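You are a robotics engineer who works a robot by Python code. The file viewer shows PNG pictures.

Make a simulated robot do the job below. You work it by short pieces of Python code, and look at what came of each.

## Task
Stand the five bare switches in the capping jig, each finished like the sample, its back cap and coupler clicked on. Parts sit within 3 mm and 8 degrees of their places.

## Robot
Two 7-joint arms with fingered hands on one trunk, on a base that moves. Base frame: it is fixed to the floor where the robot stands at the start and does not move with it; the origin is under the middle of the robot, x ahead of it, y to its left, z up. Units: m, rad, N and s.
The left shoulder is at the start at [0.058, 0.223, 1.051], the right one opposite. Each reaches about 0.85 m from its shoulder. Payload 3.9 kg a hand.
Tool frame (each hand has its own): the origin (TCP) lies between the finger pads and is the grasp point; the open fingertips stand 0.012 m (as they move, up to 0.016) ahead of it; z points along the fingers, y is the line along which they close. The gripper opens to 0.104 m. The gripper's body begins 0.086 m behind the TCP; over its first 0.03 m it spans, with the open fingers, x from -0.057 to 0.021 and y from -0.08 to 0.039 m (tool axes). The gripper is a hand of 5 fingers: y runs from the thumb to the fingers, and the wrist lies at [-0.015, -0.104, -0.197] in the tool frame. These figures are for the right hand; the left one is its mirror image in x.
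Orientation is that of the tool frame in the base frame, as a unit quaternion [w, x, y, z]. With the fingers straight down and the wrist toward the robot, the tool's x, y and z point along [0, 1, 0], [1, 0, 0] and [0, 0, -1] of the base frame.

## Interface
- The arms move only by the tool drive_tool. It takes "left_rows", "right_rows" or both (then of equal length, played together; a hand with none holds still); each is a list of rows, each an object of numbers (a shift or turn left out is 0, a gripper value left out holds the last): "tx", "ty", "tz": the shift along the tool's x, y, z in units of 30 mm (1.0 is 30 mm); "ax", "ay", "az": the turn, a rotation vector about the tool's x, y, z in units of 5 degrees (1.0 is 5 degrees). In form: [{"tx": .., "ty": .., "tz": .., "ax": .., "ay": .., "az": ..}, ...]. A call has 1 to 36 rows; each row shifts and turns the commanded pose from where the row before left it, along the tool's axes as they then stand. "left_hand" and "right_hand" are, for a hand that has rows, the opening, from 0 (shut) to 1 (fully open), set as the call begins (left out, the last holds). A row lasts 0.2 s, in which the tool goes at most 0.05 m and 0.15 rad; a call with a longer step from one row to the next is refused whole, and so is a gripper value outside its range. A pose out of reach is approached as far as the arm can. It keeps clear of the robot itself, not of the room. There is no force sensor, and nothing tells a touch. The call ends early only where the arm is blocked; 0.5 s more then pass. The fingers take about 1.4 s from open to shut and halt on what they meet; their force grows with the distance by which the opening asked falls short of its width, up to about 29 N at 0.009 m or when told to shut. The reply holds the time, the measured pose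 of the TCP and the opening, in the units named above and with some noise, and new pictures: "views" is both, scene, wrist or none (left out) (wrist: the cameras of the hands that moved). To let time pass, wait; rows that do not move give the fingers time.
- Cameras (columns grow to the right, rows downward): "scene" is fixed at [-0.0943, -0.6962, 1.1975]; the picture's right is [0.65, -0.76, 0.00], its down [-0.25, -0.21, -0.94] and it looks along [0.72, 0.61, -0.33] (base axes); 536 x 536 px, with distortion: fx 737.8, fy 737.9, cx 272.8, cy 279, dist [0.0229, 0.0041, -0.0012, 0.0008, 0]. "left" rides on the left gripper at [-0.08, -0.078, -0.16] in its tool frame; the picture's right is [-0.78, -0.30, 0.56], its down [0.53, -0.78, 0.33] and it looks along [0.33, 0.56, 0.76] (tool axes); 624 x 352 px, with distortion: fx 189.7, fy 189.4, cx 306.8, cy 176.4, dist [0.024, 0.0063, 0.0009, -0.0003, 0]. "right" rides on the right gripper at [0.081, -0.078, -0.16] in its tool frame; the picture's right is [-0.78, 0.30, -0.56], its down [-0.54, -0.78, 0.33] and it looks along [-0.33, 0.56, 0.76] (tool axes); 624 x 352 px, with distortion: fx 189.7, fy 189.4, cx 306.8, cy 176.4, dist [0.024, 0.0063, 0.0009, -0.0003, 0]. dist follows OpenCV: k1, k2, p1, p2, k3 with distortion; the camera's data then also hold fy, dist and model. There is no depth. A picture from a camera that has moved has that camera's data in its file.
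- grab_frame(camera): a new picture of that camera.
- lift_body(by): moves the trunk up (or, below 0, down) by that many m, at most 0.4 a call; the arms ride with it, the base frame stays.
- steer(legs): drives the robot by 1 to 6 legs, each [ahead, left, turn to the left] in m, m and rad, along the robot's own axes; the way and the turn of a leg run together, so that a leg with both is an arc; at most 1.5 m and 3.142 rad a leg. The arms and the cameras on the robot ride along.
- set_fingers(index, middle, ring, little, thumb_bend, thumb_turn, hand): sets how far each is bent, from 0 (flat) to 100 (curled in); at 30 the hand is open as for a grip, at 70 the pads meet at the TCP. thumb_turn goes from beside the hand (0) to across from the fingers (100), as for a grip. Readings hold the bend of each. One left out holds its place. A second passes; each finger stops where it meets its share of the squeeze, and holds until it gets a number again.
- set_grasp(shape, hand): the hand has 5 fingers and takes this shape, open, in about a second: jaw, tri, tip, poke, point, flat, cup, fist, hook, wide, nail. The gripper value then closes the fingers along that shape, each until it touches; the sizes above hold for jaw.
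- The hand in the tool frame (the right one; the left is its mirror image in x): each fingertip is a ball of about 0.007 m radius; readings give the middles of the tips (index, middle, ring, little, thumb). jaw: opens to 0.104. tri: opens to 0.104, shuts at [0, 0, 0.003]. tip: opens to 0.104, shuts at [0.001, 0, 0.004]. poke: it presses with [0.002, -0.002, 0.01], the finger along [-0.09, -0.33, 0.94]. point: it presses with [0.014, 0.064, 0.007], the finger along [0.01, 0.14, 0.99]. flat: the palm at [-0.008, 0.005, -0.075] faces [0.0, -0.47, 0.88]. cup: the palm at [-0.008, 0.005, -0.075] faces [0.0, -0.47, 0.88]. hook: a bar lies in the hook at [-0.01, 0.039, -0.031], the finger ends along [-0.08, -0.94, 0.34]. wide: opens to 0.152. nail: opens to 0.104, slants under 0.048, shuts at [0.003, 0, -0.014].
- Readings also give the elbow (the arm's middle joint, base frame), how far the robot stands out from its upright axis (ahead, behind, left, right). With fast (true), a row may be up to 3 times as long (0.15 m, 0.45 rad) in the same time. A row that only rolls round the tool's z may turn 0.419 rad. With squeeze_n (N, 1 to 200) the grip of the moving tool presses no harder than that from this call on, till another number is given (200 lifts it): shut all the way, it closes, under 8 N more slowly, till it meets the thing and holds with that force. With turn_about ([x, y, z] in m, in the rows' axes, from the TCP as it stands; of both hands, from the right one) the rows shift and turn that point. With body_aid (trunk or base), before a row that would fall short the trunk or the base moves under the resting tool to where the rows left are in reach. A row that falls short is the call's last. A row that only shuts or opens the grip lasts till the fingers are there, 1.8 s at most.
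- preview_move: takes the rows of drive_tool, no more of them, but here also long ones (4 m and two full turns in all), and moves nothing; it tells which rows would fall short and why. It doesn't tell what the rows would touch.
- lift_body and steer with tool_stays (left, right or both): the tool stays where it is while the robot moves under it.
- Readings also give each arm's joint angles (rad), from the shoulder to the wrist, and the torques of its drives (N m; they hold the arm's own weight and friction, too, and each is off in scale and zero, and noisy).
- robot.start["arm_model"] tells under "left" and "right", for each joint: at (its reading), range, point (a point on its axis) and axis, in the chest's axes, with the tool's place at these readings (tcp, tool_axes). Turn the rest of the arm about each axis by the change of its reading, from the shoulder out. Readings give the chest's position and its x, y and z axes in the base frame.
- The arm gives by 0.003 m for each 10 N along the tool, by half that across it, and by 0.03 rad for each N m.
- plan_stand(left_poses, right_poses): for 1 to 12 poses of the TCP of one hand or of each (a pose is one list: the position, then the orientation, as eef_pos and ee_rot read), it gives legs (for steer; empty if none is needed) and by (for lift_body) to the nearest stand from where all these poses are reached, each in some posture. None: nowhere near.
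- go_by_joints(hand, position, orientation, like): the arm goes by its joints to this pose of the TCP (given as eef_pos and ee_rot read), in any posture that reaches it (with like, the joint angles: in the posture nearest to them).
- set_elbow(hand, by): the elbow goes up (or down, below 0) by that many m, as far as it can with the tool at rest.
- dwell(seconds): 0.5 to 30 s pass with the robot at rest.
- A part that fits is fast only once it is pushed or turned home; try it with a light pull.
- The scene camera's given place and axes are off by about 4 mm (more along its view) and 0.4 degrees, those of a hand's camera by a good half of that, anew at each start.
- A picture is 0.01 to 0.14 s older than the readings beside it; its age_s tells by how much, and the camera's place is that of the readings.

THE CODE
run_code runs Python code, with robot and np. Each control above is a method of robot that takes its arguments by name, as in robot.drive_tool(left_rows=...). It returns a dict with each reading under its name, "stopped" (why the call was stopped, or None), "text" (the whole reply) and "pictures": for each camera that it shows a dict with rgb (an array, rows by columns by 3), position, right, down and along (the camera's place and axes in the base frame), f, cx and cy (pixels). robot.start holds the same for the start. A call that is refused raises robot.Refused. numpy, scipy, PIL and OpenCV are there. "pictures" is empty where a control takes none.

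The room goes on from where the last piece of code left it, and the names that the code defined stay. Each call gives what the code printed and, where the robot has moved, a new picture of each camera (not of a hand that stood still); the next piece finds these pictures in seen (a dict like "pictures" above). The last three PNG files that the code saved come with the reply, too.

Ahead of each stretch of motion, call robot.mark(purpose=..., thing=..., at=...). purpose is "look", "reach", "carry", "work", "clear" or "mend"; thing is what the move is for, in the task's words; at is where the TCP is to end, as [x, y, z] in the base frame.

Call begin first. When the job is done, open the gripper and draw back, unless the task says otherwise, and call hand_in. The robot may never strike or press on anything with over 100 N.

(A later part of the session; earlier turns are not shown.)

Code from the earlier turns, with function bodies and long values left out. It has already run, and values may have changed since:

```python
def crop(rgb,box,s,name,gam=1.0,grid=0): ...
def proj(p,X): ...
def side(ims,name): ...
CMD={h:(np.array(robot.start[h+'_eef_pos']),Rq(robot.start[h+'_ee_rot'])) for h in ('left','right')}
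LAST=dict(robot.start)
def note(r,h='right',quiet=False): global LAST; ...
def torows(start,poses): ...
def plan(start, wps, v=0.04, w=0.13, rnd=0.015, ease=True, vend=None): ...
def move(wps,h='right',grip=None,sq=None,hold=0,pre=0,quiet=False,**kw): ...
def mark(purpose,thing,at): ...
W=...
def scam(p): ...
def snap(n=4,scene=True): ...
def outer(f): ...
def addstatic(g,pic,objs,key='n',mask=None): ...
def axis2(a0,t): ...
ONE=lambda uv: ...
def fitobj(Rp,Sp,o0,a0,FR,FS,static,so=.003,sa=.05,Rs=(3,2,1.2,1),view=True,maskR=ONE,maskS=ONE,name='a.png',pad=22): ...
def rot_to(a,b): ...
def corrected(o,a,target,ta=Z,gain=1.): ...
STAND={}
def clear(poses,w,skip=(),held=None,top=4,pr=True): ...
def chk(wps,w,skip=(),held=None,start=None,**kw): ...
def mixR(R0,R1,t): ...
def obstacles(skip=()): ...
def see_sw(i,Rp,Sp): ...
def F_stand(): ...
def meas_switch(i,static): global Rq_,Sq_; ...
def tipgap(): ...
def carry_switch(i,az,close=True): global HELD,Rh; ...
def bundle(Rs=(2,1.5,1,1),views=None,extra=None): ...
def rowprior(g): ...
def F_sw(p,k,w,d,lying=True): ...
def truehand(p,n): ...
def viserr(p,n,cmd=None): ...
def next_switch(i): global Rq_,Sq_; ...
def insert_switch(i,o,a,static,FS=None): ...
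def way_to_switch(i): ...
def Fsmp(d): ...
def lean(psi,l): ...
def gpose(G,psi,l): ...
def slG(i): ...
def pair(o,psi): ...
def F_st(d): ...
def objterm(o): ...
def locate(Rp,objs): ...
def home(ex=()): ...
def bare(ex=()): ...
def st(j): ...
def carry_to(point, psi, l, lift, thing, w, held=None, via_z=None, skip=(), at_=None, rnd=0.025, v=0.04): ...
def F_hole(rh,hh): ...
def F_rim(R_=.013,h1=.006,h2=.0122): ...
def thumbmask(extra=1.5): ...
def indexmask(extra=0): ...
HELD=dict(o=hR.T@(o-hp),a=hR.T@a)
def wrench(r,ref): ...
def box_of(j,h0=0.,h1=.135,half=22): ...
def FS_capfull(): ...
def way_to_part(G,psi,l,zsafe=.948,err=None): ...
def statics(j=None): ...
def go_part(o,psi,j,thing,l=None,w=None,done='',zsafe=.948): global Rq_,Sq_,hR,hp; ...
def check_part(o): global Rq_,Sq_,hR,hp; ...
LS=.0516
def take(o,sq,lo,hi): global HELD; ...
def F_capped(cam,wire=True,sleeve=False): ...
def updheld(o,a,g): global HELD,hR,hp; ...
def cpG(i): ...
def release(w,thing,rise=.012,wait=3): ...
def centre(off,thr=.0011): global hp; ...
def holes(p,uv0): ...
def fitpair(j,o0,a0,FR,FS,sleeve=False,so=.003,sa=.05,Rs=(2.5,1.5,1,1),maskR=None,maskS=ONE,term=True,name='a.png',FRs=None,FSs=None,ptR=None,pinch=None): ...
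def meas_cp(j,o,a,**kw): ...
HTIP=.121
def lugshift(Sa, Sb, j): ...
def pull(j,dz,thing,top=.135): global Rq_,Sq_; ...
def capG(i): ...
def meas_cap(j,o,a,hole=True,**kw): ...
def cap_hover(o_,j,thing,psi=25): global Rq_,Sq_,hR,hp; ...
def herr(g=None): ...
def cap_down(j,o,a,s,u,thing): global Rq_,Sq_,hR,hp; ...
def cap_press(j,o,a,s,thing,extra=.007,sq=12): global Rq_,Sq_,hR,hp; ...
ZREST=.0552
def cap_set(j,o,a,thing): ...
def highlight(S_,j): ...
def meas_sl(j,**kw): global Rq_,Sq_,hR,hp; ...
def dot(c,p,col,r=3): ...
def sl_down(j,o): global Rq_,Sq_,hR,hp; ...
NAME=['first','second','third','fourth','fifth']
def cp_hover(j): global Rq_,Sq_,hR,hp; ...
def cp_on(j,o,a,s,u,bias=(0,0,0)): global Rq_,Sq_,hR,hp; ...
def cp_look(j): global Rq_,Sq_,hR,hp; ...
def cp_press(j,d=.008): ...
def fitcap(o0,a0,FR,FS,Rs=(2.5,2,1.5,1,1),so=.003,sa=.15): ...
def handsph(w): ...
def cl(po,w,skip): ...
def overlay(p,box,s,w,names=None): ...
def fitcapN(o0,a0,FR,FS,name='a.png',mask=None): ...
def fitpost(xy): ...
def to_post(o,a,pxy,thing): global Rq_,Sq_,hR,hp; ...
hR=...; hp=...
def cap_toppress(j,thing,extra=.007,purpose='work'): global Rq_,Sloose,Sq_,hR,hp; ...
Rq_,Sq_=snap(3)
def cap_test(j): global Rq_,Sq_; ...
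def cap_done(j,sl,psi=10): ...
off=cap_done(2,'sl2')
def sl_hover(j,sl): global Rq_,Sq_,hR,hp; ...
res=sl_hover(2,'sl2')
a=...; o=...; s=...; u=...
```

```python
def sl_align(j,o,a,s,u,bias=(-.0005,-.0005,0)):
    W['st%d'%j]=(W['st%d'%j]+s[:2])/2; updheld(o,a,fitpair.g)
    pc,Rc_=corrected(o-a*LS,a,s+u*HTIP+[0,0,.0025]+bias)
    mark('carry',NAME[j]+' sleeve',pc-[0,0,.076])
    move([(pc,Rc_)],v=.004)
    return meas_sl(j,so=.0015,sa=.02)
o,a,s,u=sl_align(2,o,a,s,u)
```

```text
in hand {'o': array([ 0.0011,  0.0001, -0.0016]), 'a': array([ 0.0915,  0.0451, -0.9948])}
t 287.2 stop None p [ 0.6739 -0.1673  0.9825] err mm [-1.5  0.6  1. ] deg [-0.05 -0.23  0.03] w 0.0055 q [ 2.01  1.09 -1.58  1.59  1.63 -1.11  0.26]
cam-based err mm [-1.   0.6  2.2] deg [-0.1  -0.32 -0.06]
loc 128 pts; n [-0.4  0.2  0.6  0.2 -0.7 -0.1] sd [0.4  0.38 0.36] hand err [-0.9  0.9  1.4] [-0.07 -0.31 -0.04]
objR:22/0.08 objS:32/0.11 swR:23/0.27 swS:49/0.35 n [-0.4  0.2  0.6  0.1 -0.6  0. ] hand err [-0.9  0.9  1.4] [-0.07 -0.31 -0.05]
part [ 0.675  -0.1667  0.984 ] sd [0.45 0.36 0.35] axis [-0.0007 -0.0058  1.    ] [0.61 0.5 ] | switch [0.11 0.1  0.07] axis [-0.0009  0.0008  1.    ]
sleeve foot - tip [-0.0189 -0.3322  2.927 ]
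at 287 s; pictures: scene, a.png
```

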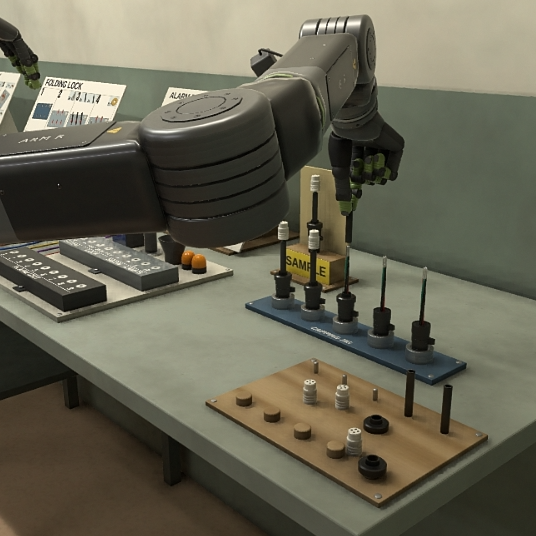

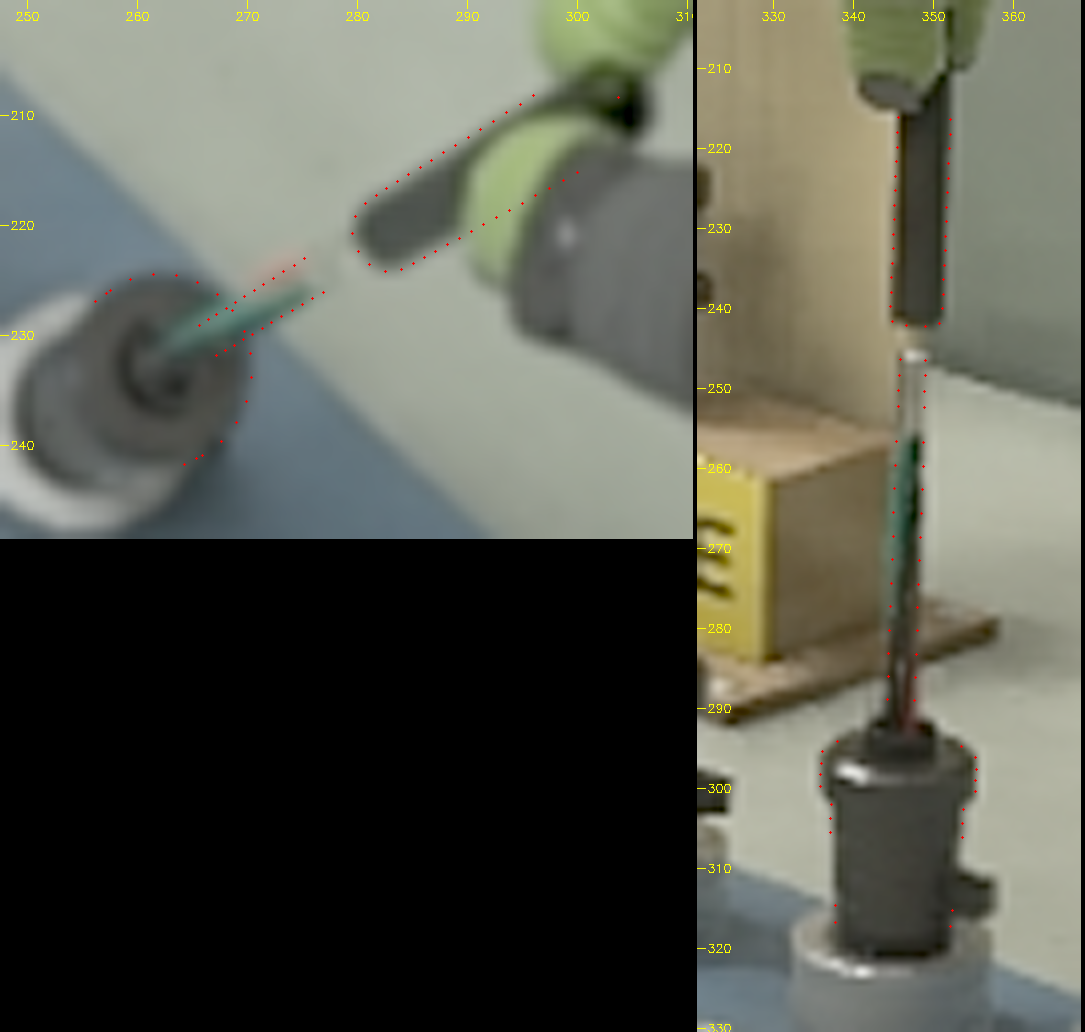

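```python
def sl_thread(j,o,a,s,u,d=None):
    updheld(o,a,fitpair.g); off_=(o-a*LS)-(s+u*HTIP)
    p,R=CMD['right']; d=np.r_[-off_[:2]*.7,0] if d is None else np.array(d)
    move([(p+d-[0,0,.0005],R),(p+d-[0,0,.014],R)],v=.004,rnd=.0005)
    o,a,s,u=meas_sl(j,so=.0015,sa=.02,term=False); off_=(o-a*LS)-(s+u*HTIP); print(tipgap())
    if off_[2]<-.009 and np.hypot(*off_[:2])<.0016 and a[2]>.9988:
        updheld(o,a,fitpair.g); import shutil; shutil.copy('a.png','b.png'); sl_down(j,o); return True
    print('NOT THREADED?')
ok=sl_thread(2,o,a,s,u)
```

```text
in hand {'o': array([ 0.0004,  0.0006, -0.0011]), 'a': array([ 0.0844,  0.0488, -0.9952])}
t 288.7 stop None p [ 0.6755 -0.1672  0.9699] err mm [0.1 0.5 2.4] deg [-0.05 -0.23  0.03] w 0.0038 q [ 1.99  1.1  -1.59  1.6   1.61 -1.08  0.26]
cam-based err mm [ 0.1 -1.2  1.8] deg [-0.02 -0.3  -0.01]
loc 111 pts; n [-0.6 -0.7 -0.2  0.6 -1.1 -0. ] sd [0.39 0.36 0.33] hand err [ 0.2 -0.1  1.8] [ 0.04 -0.29  0.04]
objR:21/0.20 objS:32/0.15 swR:29/0.31 swS:40/0.26 n [-0.8 -0.6 -0.1  0.5 -0.8 -0.3] hand err [ 0.2 -0.1  1.6] [ 0.01 -0.3   0.04]
part [ 0.6748 -0.166   0.9721] sd [0.48 0.42 0.36] axis [-0.0058  0.0101  0.9999] [0.64 0.56] | switch [0.34 0.16 0.06] axis [-0.0004 -0.0012  1.    ]
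sleeve foot - tip [-0.2261 -0.3261 -8.9805]
(np.float64(0.0162), array([0.0009, 0.0002, 0.0035]))
NOT THREADED?
at 289 s; pictures: scene, right, a.png
```

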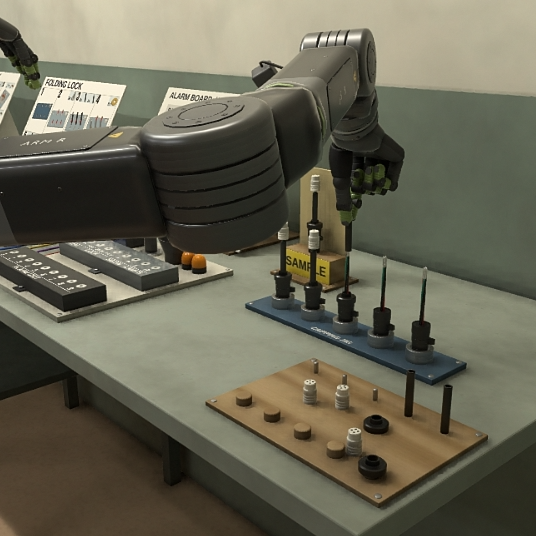

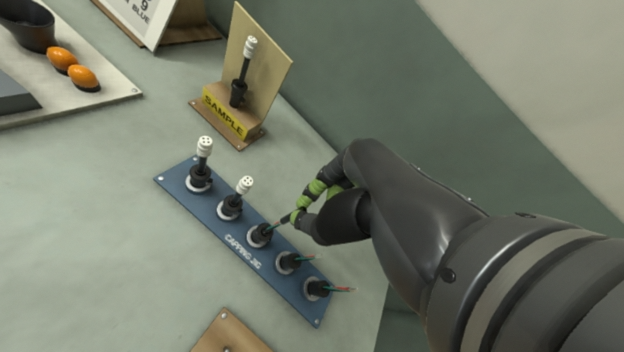

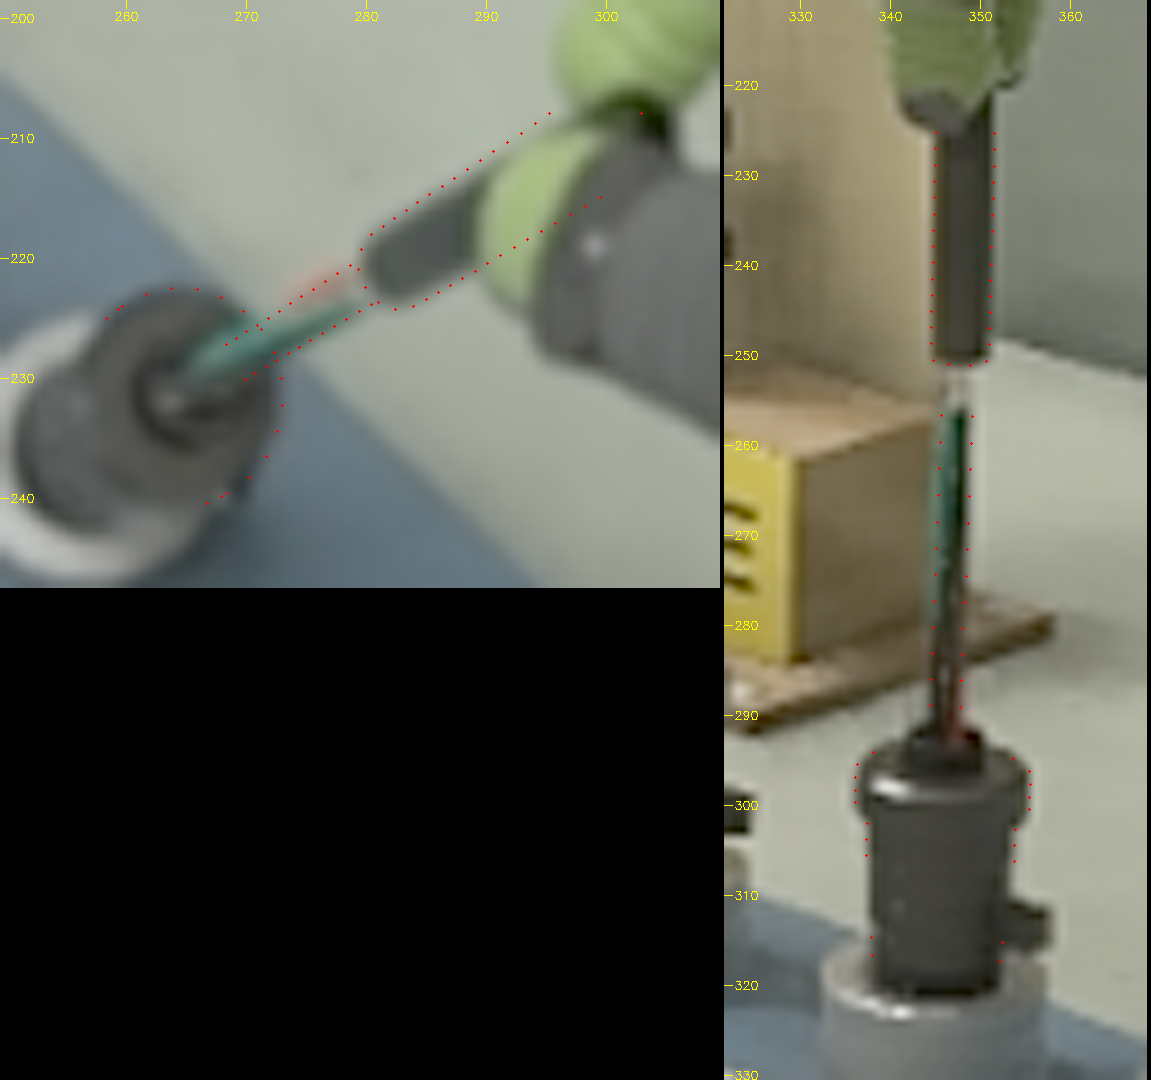

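```python
print(LAST['right_fingertips'][0],LAST['right_fingertips'][4],[ (k,LAST[k]) for k in LAST if 'right' in k and ('bend' in k or 'finger' in k and 'tips' not in k or 'width' in k or 'open' in k)])
for i in range(3):
    r=robot.grab_frame(camera='right'); print(r.get('right_fingertips',[None]*5)[0],r.get('right_fingertips',[None]*5)[4],[ (k,r[k]) for k in r if 'right' in k and ('bend' in k or 'width' in k or 'open' in k)])
crop(Rq_['rgb'],(275,185,325,235),18,'a.png',.5,10);
```

```text
[0.0009, 0.0083, 0.0035] [0.0009, -0.0079, 0.0035] [('right_gripper_width', 0.0038), ('right_bend', [69.0, 98.0, 100.0, 100.0, 70.0, 100.0])]
None None []
None None []
None None []
at 289 s; pictures: a.png
```

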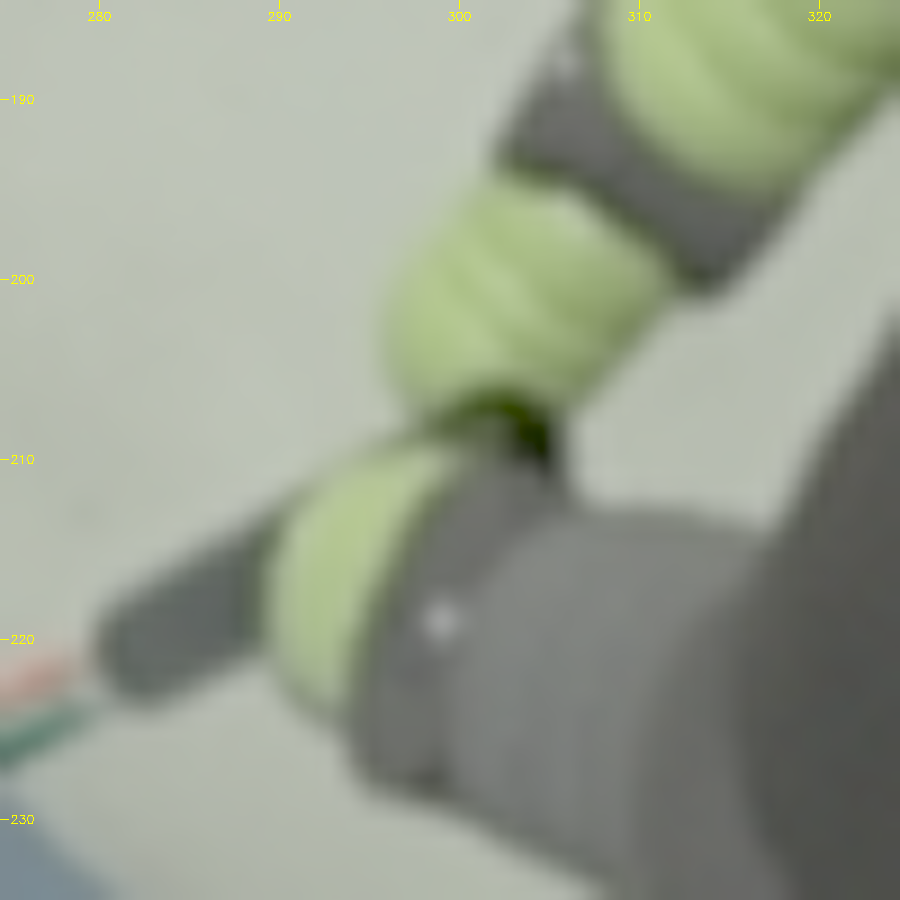

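```python
def sl_down(j,o,grip=None):
    global Rq_,Sq_,hp,hR
    p,R=CMD['right']; dz=o[2]-(st(j)[2]+.0985); pe=p-[0,0,dz]; mark('carry',NAME[j]+' sleeve',pe)
    poses=plan(CMD['right'],[(pe+[0,0,.012],R)],v=.010,ease=False)+plan((pe+[0,0,.012],R),[(pe,R)],v=.004)
    kw={} if grip is None else dict(right_hand=grip)
    r=robot.drive_tool(right_rows=torows(CMD['right'],poses),**kw); CMD['right']=poses[-1]; note(r,'right',False)
    Rq_,Sq_=snap(4); hp,hR=locate(Rq_,home()+bare([j])+['ring%d'%k for k in range(5) if k>=j-1])
    print('sleeve top above key end by hand pose',((hp+hR@HELD['o'])-st(j))*1000,tipgap())
    side([crop(Rq_['rgb'],(255,185,330,250),10,None,.55,10),crop(Sq_['rgb'],box_of(j,0,.135,17),10,None,.55,10)],'a.png')
updheld(o,a,fitpair.g); sl_down(2,o,grip=.0045/.104)
```

```text
in hand {'o': array([ 0.0026,  0.0004, -0.0147]), 'a': array([ 0.0859,  0.0488, -0.9951])}
t 291.4 stop None p [ 0.6759 -0.1683  0.8922] err mm [ 0.5 -0.6  1.8] deg [-0.05 -0.23  0.03] w 0.0075 q [ 1.9   1.13 -1.69  1.66  1.55 -0.9   0.29]
cam-based err mm [ 0.  -1.   2.3] deg [ 0.02 -0.15  0.03]
loc 79 pts; n [-0.8 -1.1  0.3  0.9 -0.8  0.4] sd [0.34 0.3  0.31] hand err [0.7 0.5 2.1] [ 0.08 -0.16  0.06]
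sleeve top above key end by hand pose [ 0.5182  0.1223 98.9369] (np.float64(0.0146), array([0.0003, 0.001 , 0.0027]))
at 291 s; pictures: scene, right, a.png
```

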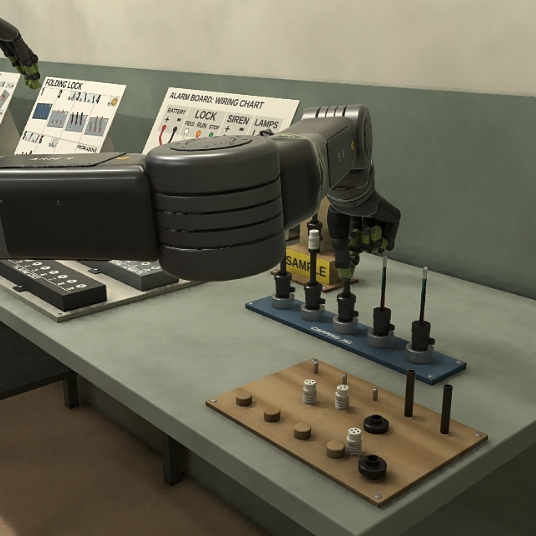

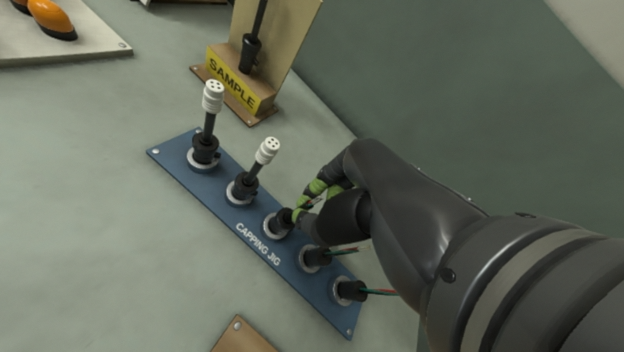

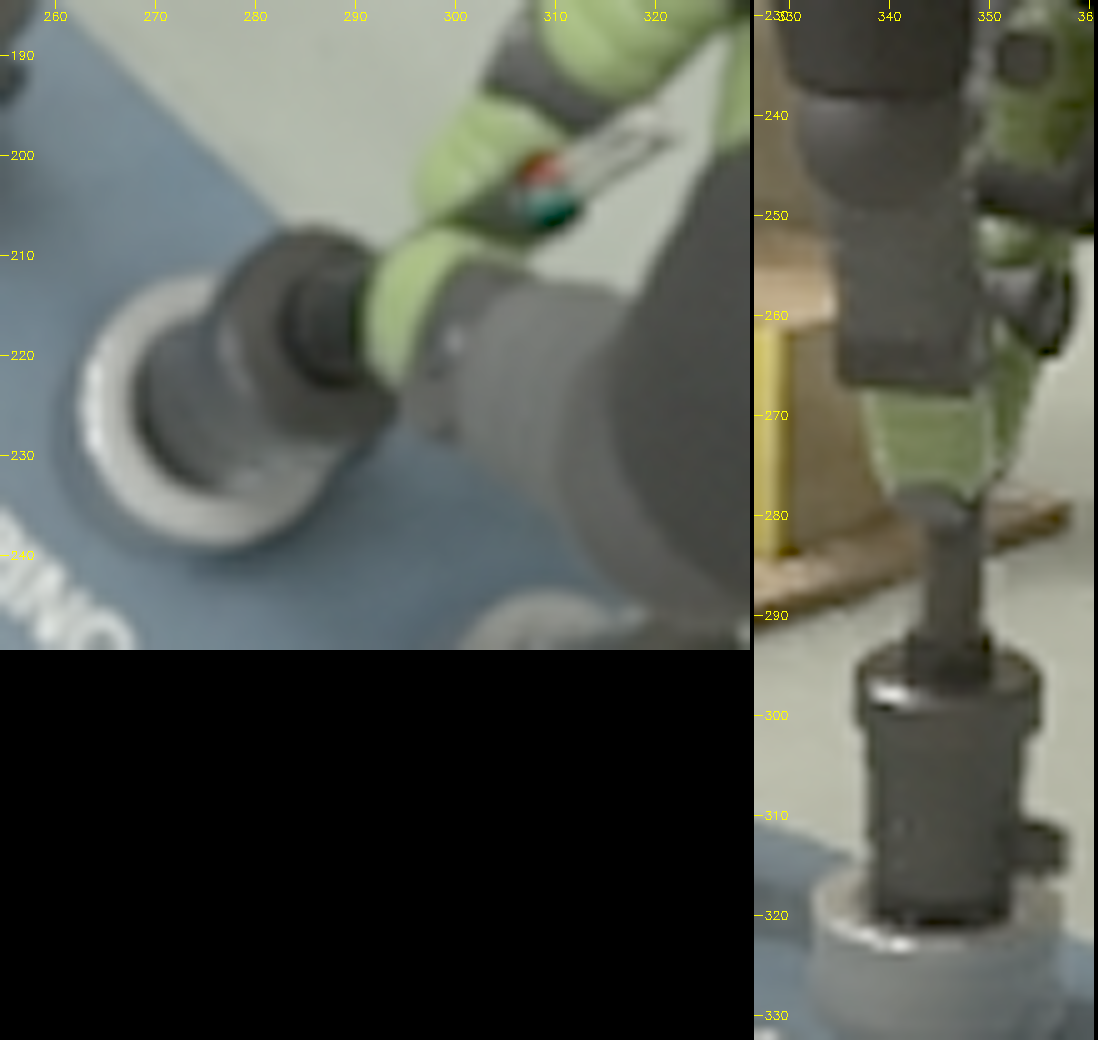

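```python
STAND[2]='sl'
release(.025,'third sleeve',rise=.024,wait=4)
Rq_,Sq_=snap(4); print(tipgap())
side([crop(Rq_['rgb'],(245,185,330,250),9,None,.55,10),crop(Sq_['rgb'],box_of(2,0,.135,17),10,None,.55,10)],'a.png')
c=scam(Sq_); print([ (h,proj(c,st(2)+[0,0,h]).round(1)) for h in (.0985,.121,.0413)])
```

```text
cam-based err mm [-0.5 -0.1  1.3] deg [-0.1  -0.16  0.05]
(np.float64(0.039599999999999996), array([ 0.0003, -0.0013,  0.0034]))
[(0.0985, array([347.1, 260.1])), (0.121, array([347.7, 243.6])), (0.0413, array([345.6, 300.9]))]
at 294 s; pictures: scene, right, a.png
```

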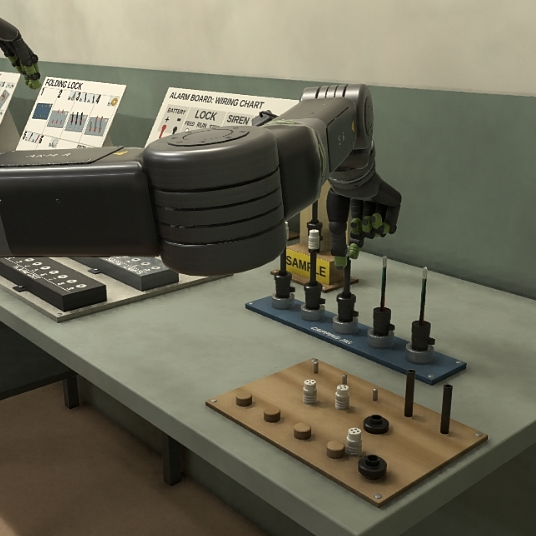

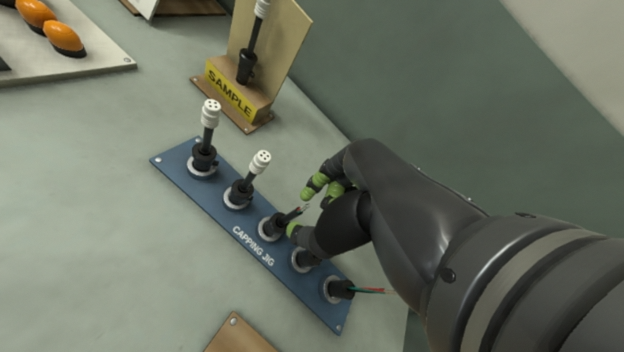

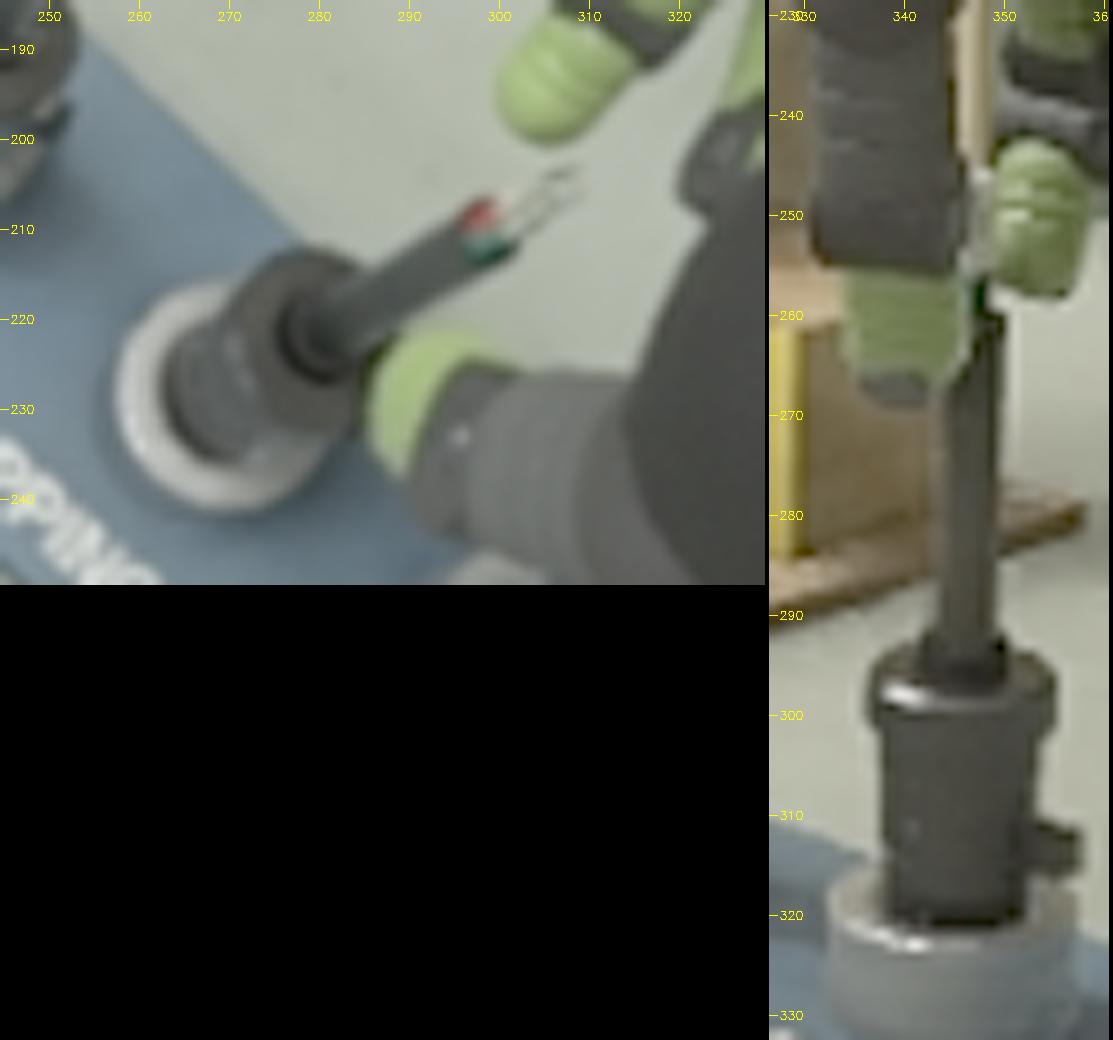

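```python
wps=go_part('cp0',10,2,'third coupler')
if wps:
    move(wps,rnd=.015); off=check_part('cp0')
```

```text
clear mm: st2-thT 7.0 @0, post-thD 22.3 @58, cp2-ixT 23.6 @58, st3-ixT 39.0 @12 of 59
10 rows: every row is in reach
right fingertips at the last pose, as now bent (base frame): [[0.506, -0.247, 0.825], [0.484, -0.254, 0.877], [0.482, -0.269, 0.887], [0.484, -0.28, 0.895], [0.467, -0.255, 0.826]]
t 297.4 stop None p [ 0.4863 -0.2505  0.8304] err mm [-1.5  0.8  2.5] deg [0.26 0.   0.17] w 0.0255 q [ 1.87  1.74 -1.76  2.18  1.26 -0.92  0.2 ]
cam-based err mm [-0.4  0.6  2.9] deg [0.27 0.04 0.12]
loc 83 pts; n [-0.6 -0.5 -0.1  0.3 -0.2  0. ] sd [0.3  0.36 0.23] hand err [-0.3  1.4  2.7] [0.29 0.04 0.14]
part - pinch (tool mm) [-0.6  0.2  2.1] gap 0.038099999999999995 elbow [0.0911, -0.3377, 1.0392]
at 297 s; pictures: scene, right, a.png
```

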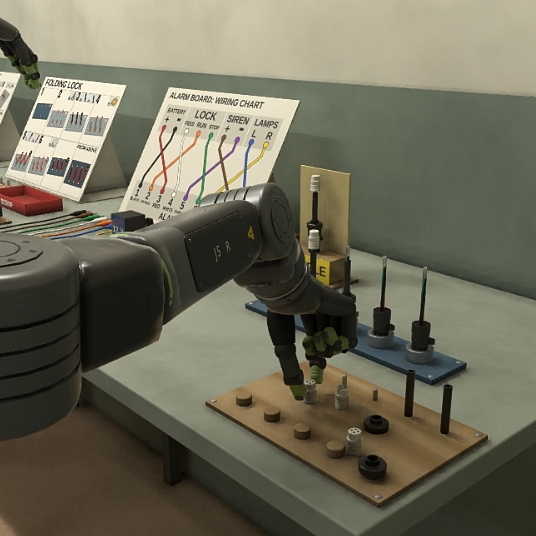

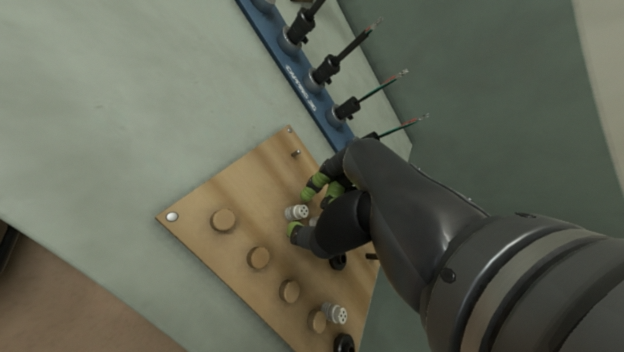

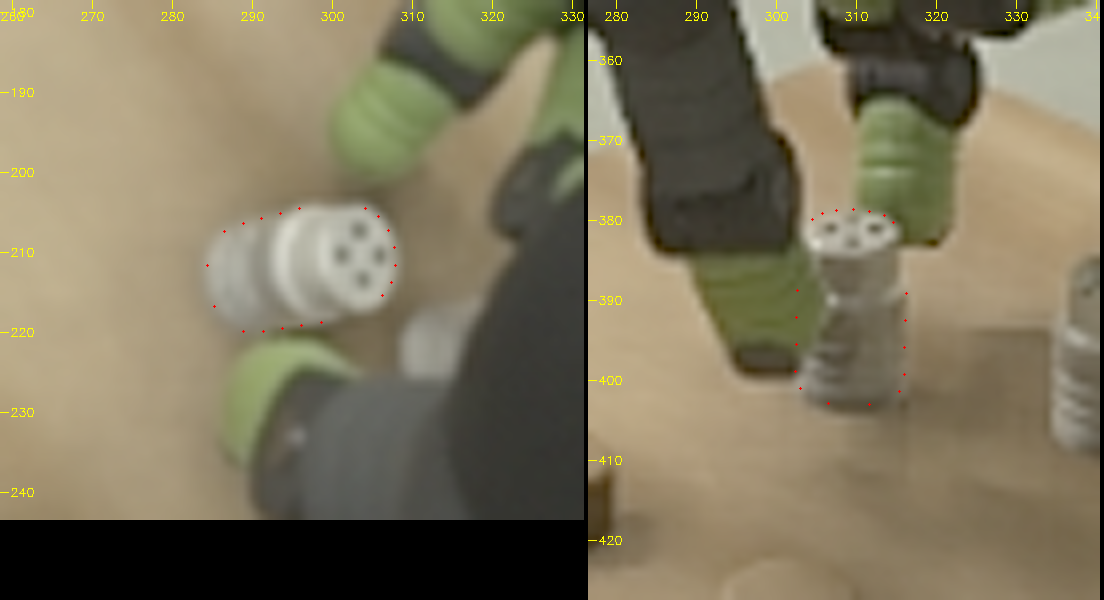

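```python
def centre(off,thr=.0011):
    global hp
    d=hR@np.array([off[0],off[1] if abs(off[1])>.0015 else 0,0]); d[2]=-(off[2]-.0004) if off[2]>.0015 else 0
    if np.linalg.norm(d)>thr:
        p,R=CMD['right']; move([(p+d,R)],quiet=True); hp=hp+d
centre(off)
if take('cp0',7,.019,.029):
    o,a,s,u=cp_hover(2)
```

```text
t 299.5 stop None p [ 0.4885 -0.2517  0.8278] err mm [0.6 0.2 1.7] deg [0.26 0.   0.17] w 0.012 q [ 1.87  1.73 -1.77  2.18  1.26 -0.91  0.2 ]
tips 0.0249 [ 0.0007 -0.0013  0.0033] [0.0009, 0.0112, 0.0034] [0.0005, -0.0137, 0.0032]
clear mm: st2-held 5.7 @60, cp2-held 20.7 @0, post-thT 34.7 @0, st1-ixT 46.9 @60 of 61
10 rows: every row is in reach
right fingertips at the last pose, as now bent (base frame): [[0.687, -0.163, 0.955], [0.673, -0.166, 1.012], [0.671, -0.183, 1.022], [0.673, -0.193, 1.03], [0.663, -0.168, 0.956]]
t 302.3 stop None p [ 0.6752 -0.1645  0.9589] err mm [-1.   0.9  1.3] deg [-0.04  0.12  0.16] w 0.0083 q [ 2.02  1.04 -1.62  1.69  1.39 -1.18  0.36]
[0.303, -0.3038, 1.1037] (np.float64(0.024399999999999998), array([ 0.0004, -0.0001,  0.0031]))
cam-based err mm [-0.3  1.   0.8] deg [-0.06  0.04  0.14]
loc 107 pts; n [-0.2 -0.1 -0.  -0.1 -0.4  0.2] sd [0.39 0.35 0.4 ] hand err [-0.4  1.3  0.7] [-0.04  0.06  0.14]
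holes [303.625  209.5833]
objR:13/0.22 objS:17/0.24 swR:28/0.25 swS:43/0.30 n [-0.1 -0.2 -0.2 -0.1 -0.5  0.2] hand err [-0.4  1.3  0.9] [-0.03  0.07  0.14]
part [ 0.6751 -0.164   0.9596] sd [0.35 0.32 0.36] axis [ 0.0194 -0.0033  0.9998] [1.04 1.06] | switch [0.45 0.18 0.06] axis [-0.0003  0.0001  1.    ]
coupler foot - tip [-0.8587  2.1249  6.1322]
at 302 s; pictures: scene, right, a.png
```

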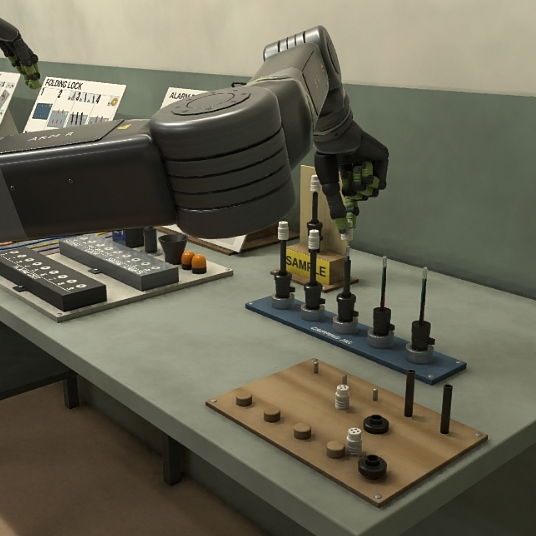

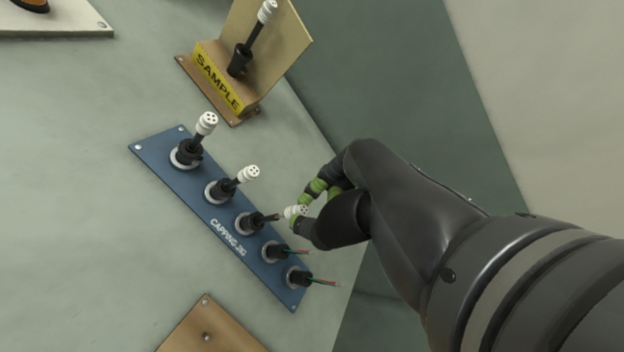

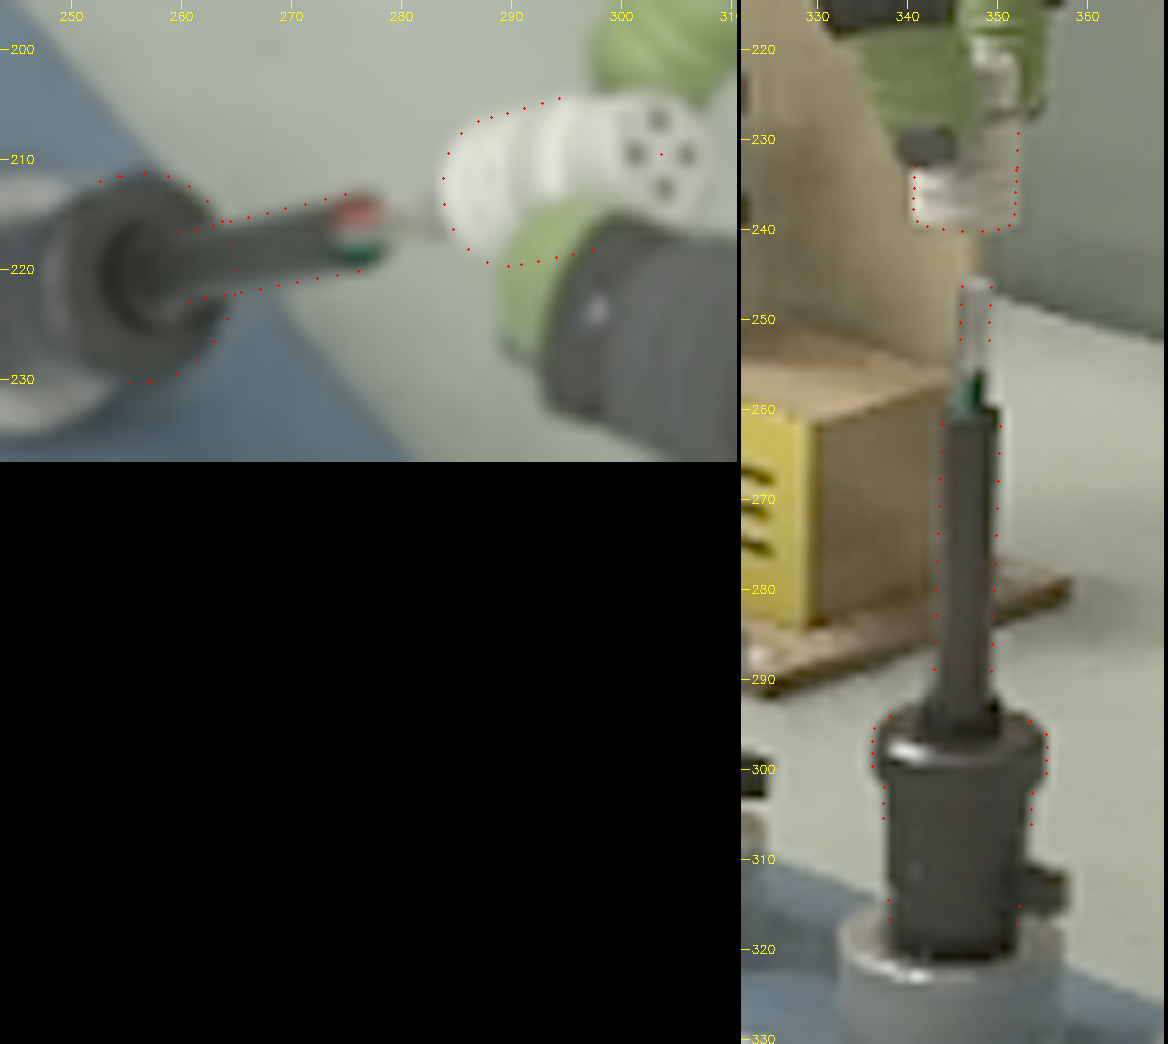

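```python
o,a,s,u=cp_on(2,o,a,s,u)
```

```text
in hand {'o': array([ 0.    , -0.0006, -0.0012]), 'a': array([-0.1411,  0.0175, -0.9898])}
t 304.0 stop None p [ 0.676  -0.1676  0.9353] err mm [-0.8 -0.1  0.3] deg [ 0.03  0.09 -0.05] w 0.0083 q [ 2.03  1.06 -1.69  1.71  1.36 -1.11  0.38]
cam-based err mm [-1.7 -0.8 -0.2] deg [-0.03  0.01  0.04]
loc 101 pts; n [ 0.1 -1.5  0.3  1.4 -0.  -0. ] sd [0.37 0.33 0.38] hand err [-0.3  0.2  0.2] [ 0.01 -0.04  0.09]
holes [303.6667 209.5833]
objR:12/0.17 objS:10/0.36 swR:27/0.19 swS:35/0.30 n [ 0.2 -1.5  0.1  1.6 -0.1 -0.1] hand err [-0.3  0.2  0.4] [ 0.01 -0.04  0.1 ]
part [ 0.6759 -0.1672  0.9364] sd [0.37 0.33 0.4 ] axis [ 0.0158 -0.0164  0.9997] [1.04 1.13] | switch [ 0.53 -0.08  0.08] axis [ 0.0002 -0.0022  1.    ]
coupler top - key end [  0.3438  -0.9127 127.907 ] (np.float64(0.024399999999999998), array([ 0.0004, -0.0001,  0.0031]))
at 304 s; pictures: scene, right, a.png
```

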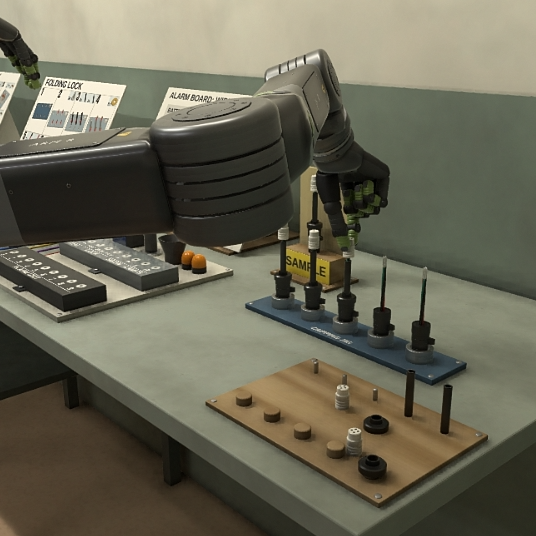

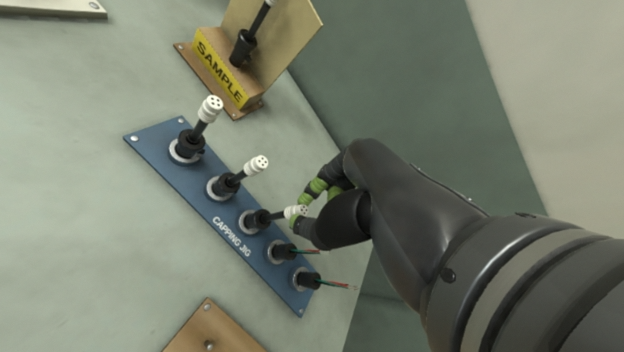

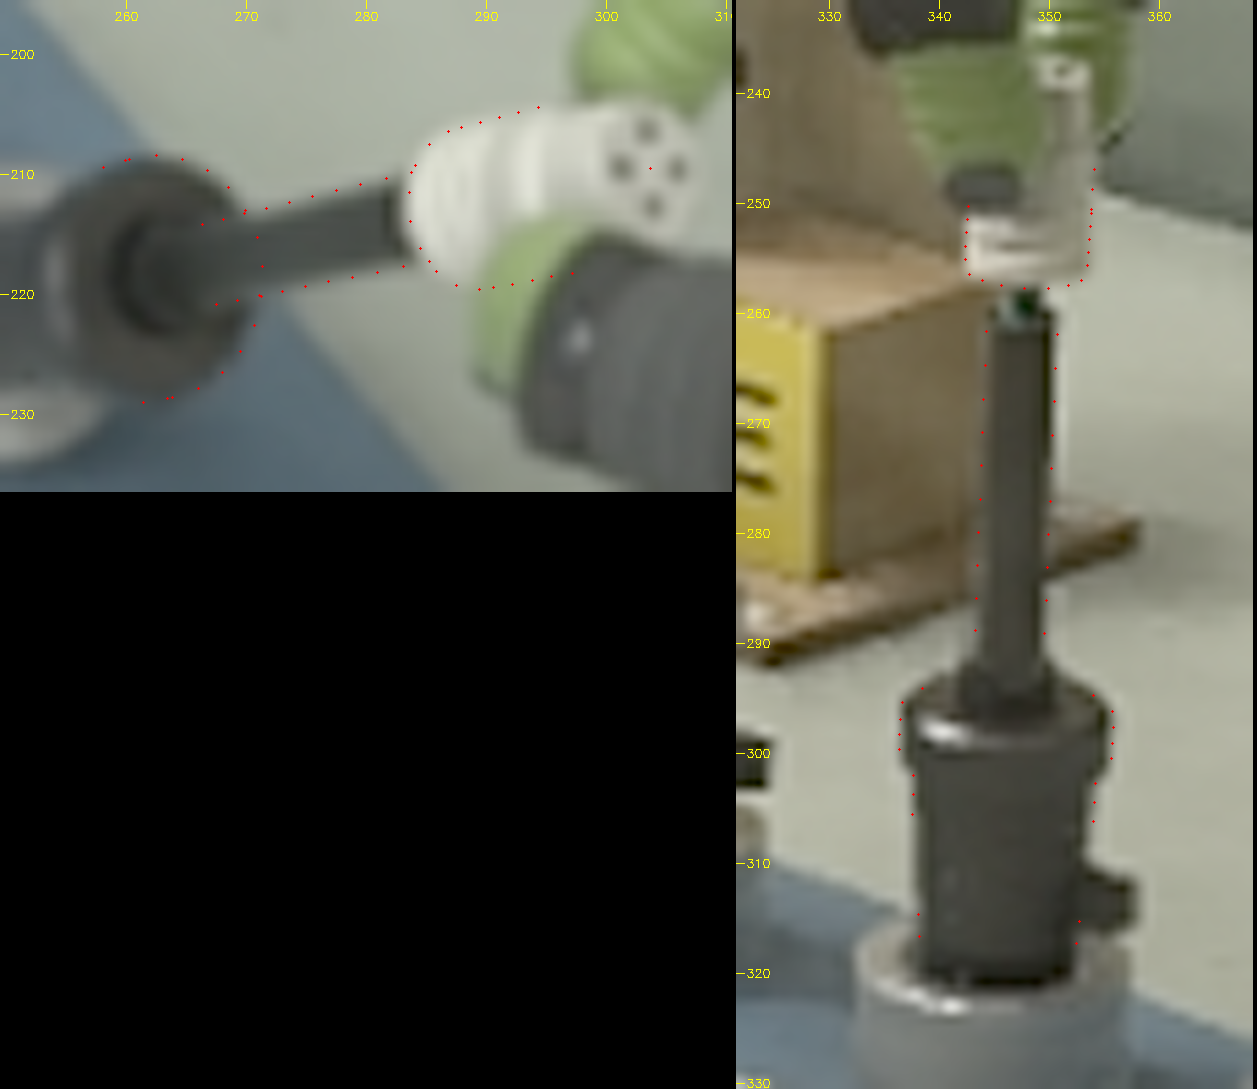

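```python
o,a,s,u=cp_press(2,.0075)
if (o-s)[2]<.1270: pull(2,.010,'third coupler')
```

```text
t 305.7 stop None p [ 0.6774 -0.1667  0.9329] err mm [0.6 0.8 5.4] deg [-0.09 -0.4  -0.02] w 0.009 q [ 2.02  1.06 -1.69  1.71  1.35 -1.1   0.38]
force [-0.8  0.4  5.6]
cam-based err mm [0.7 0.8 5.8] deg [-0.05 -0.27  0.12]
loc 103 pts; n [-0.  -0.5  0.6  0.5 -0.2  0.1] sd [0.36 0.33 0.37] hand err [1.5 1.1 5.4] [-0.03 -0.28  0.14]
holes [304.4583 209.8333]
objR:13/0.22 objS:9/0.34 swR:27/0.17 swS:37/0.33 n [-0.  -0.5  0.6  0.7 -0.2  0.1] hand err [1.5 1.1 5.5] [-0.03 -0.29  0.15]
part [ 0.6775 -0.1667  0.935 ] sd [0.37 0.33 0.39] axis [ 0.0188 -0.0239  0.9995] [1.05 1.12] | switch [1.26 0.08 0.04] axis [ 0.0025 -0.0014  1.    ]
coupler top - key end [  1.1638  -0.589  126.4826] (np.float64(0.0229), array([ 0.0005, -0.0009,  0.0035]))
t 307.1 stop None p [ 0.6781 -0.1689  0.9375] err mm [ 1.3 -1.4  0. ] deg [ 0.04 -0.06  0.05] w 0.0084 q [ 2.02  1.05 -1.68  1.7   1.37 -1.12  0.37]
cam-based err mm [ 1.  -1.2  0.8] deg [ 0.07 -0.03  0.07]
switch came up by 2.2 mm
at 307 s; pictures: scene, a.png, b.png
```

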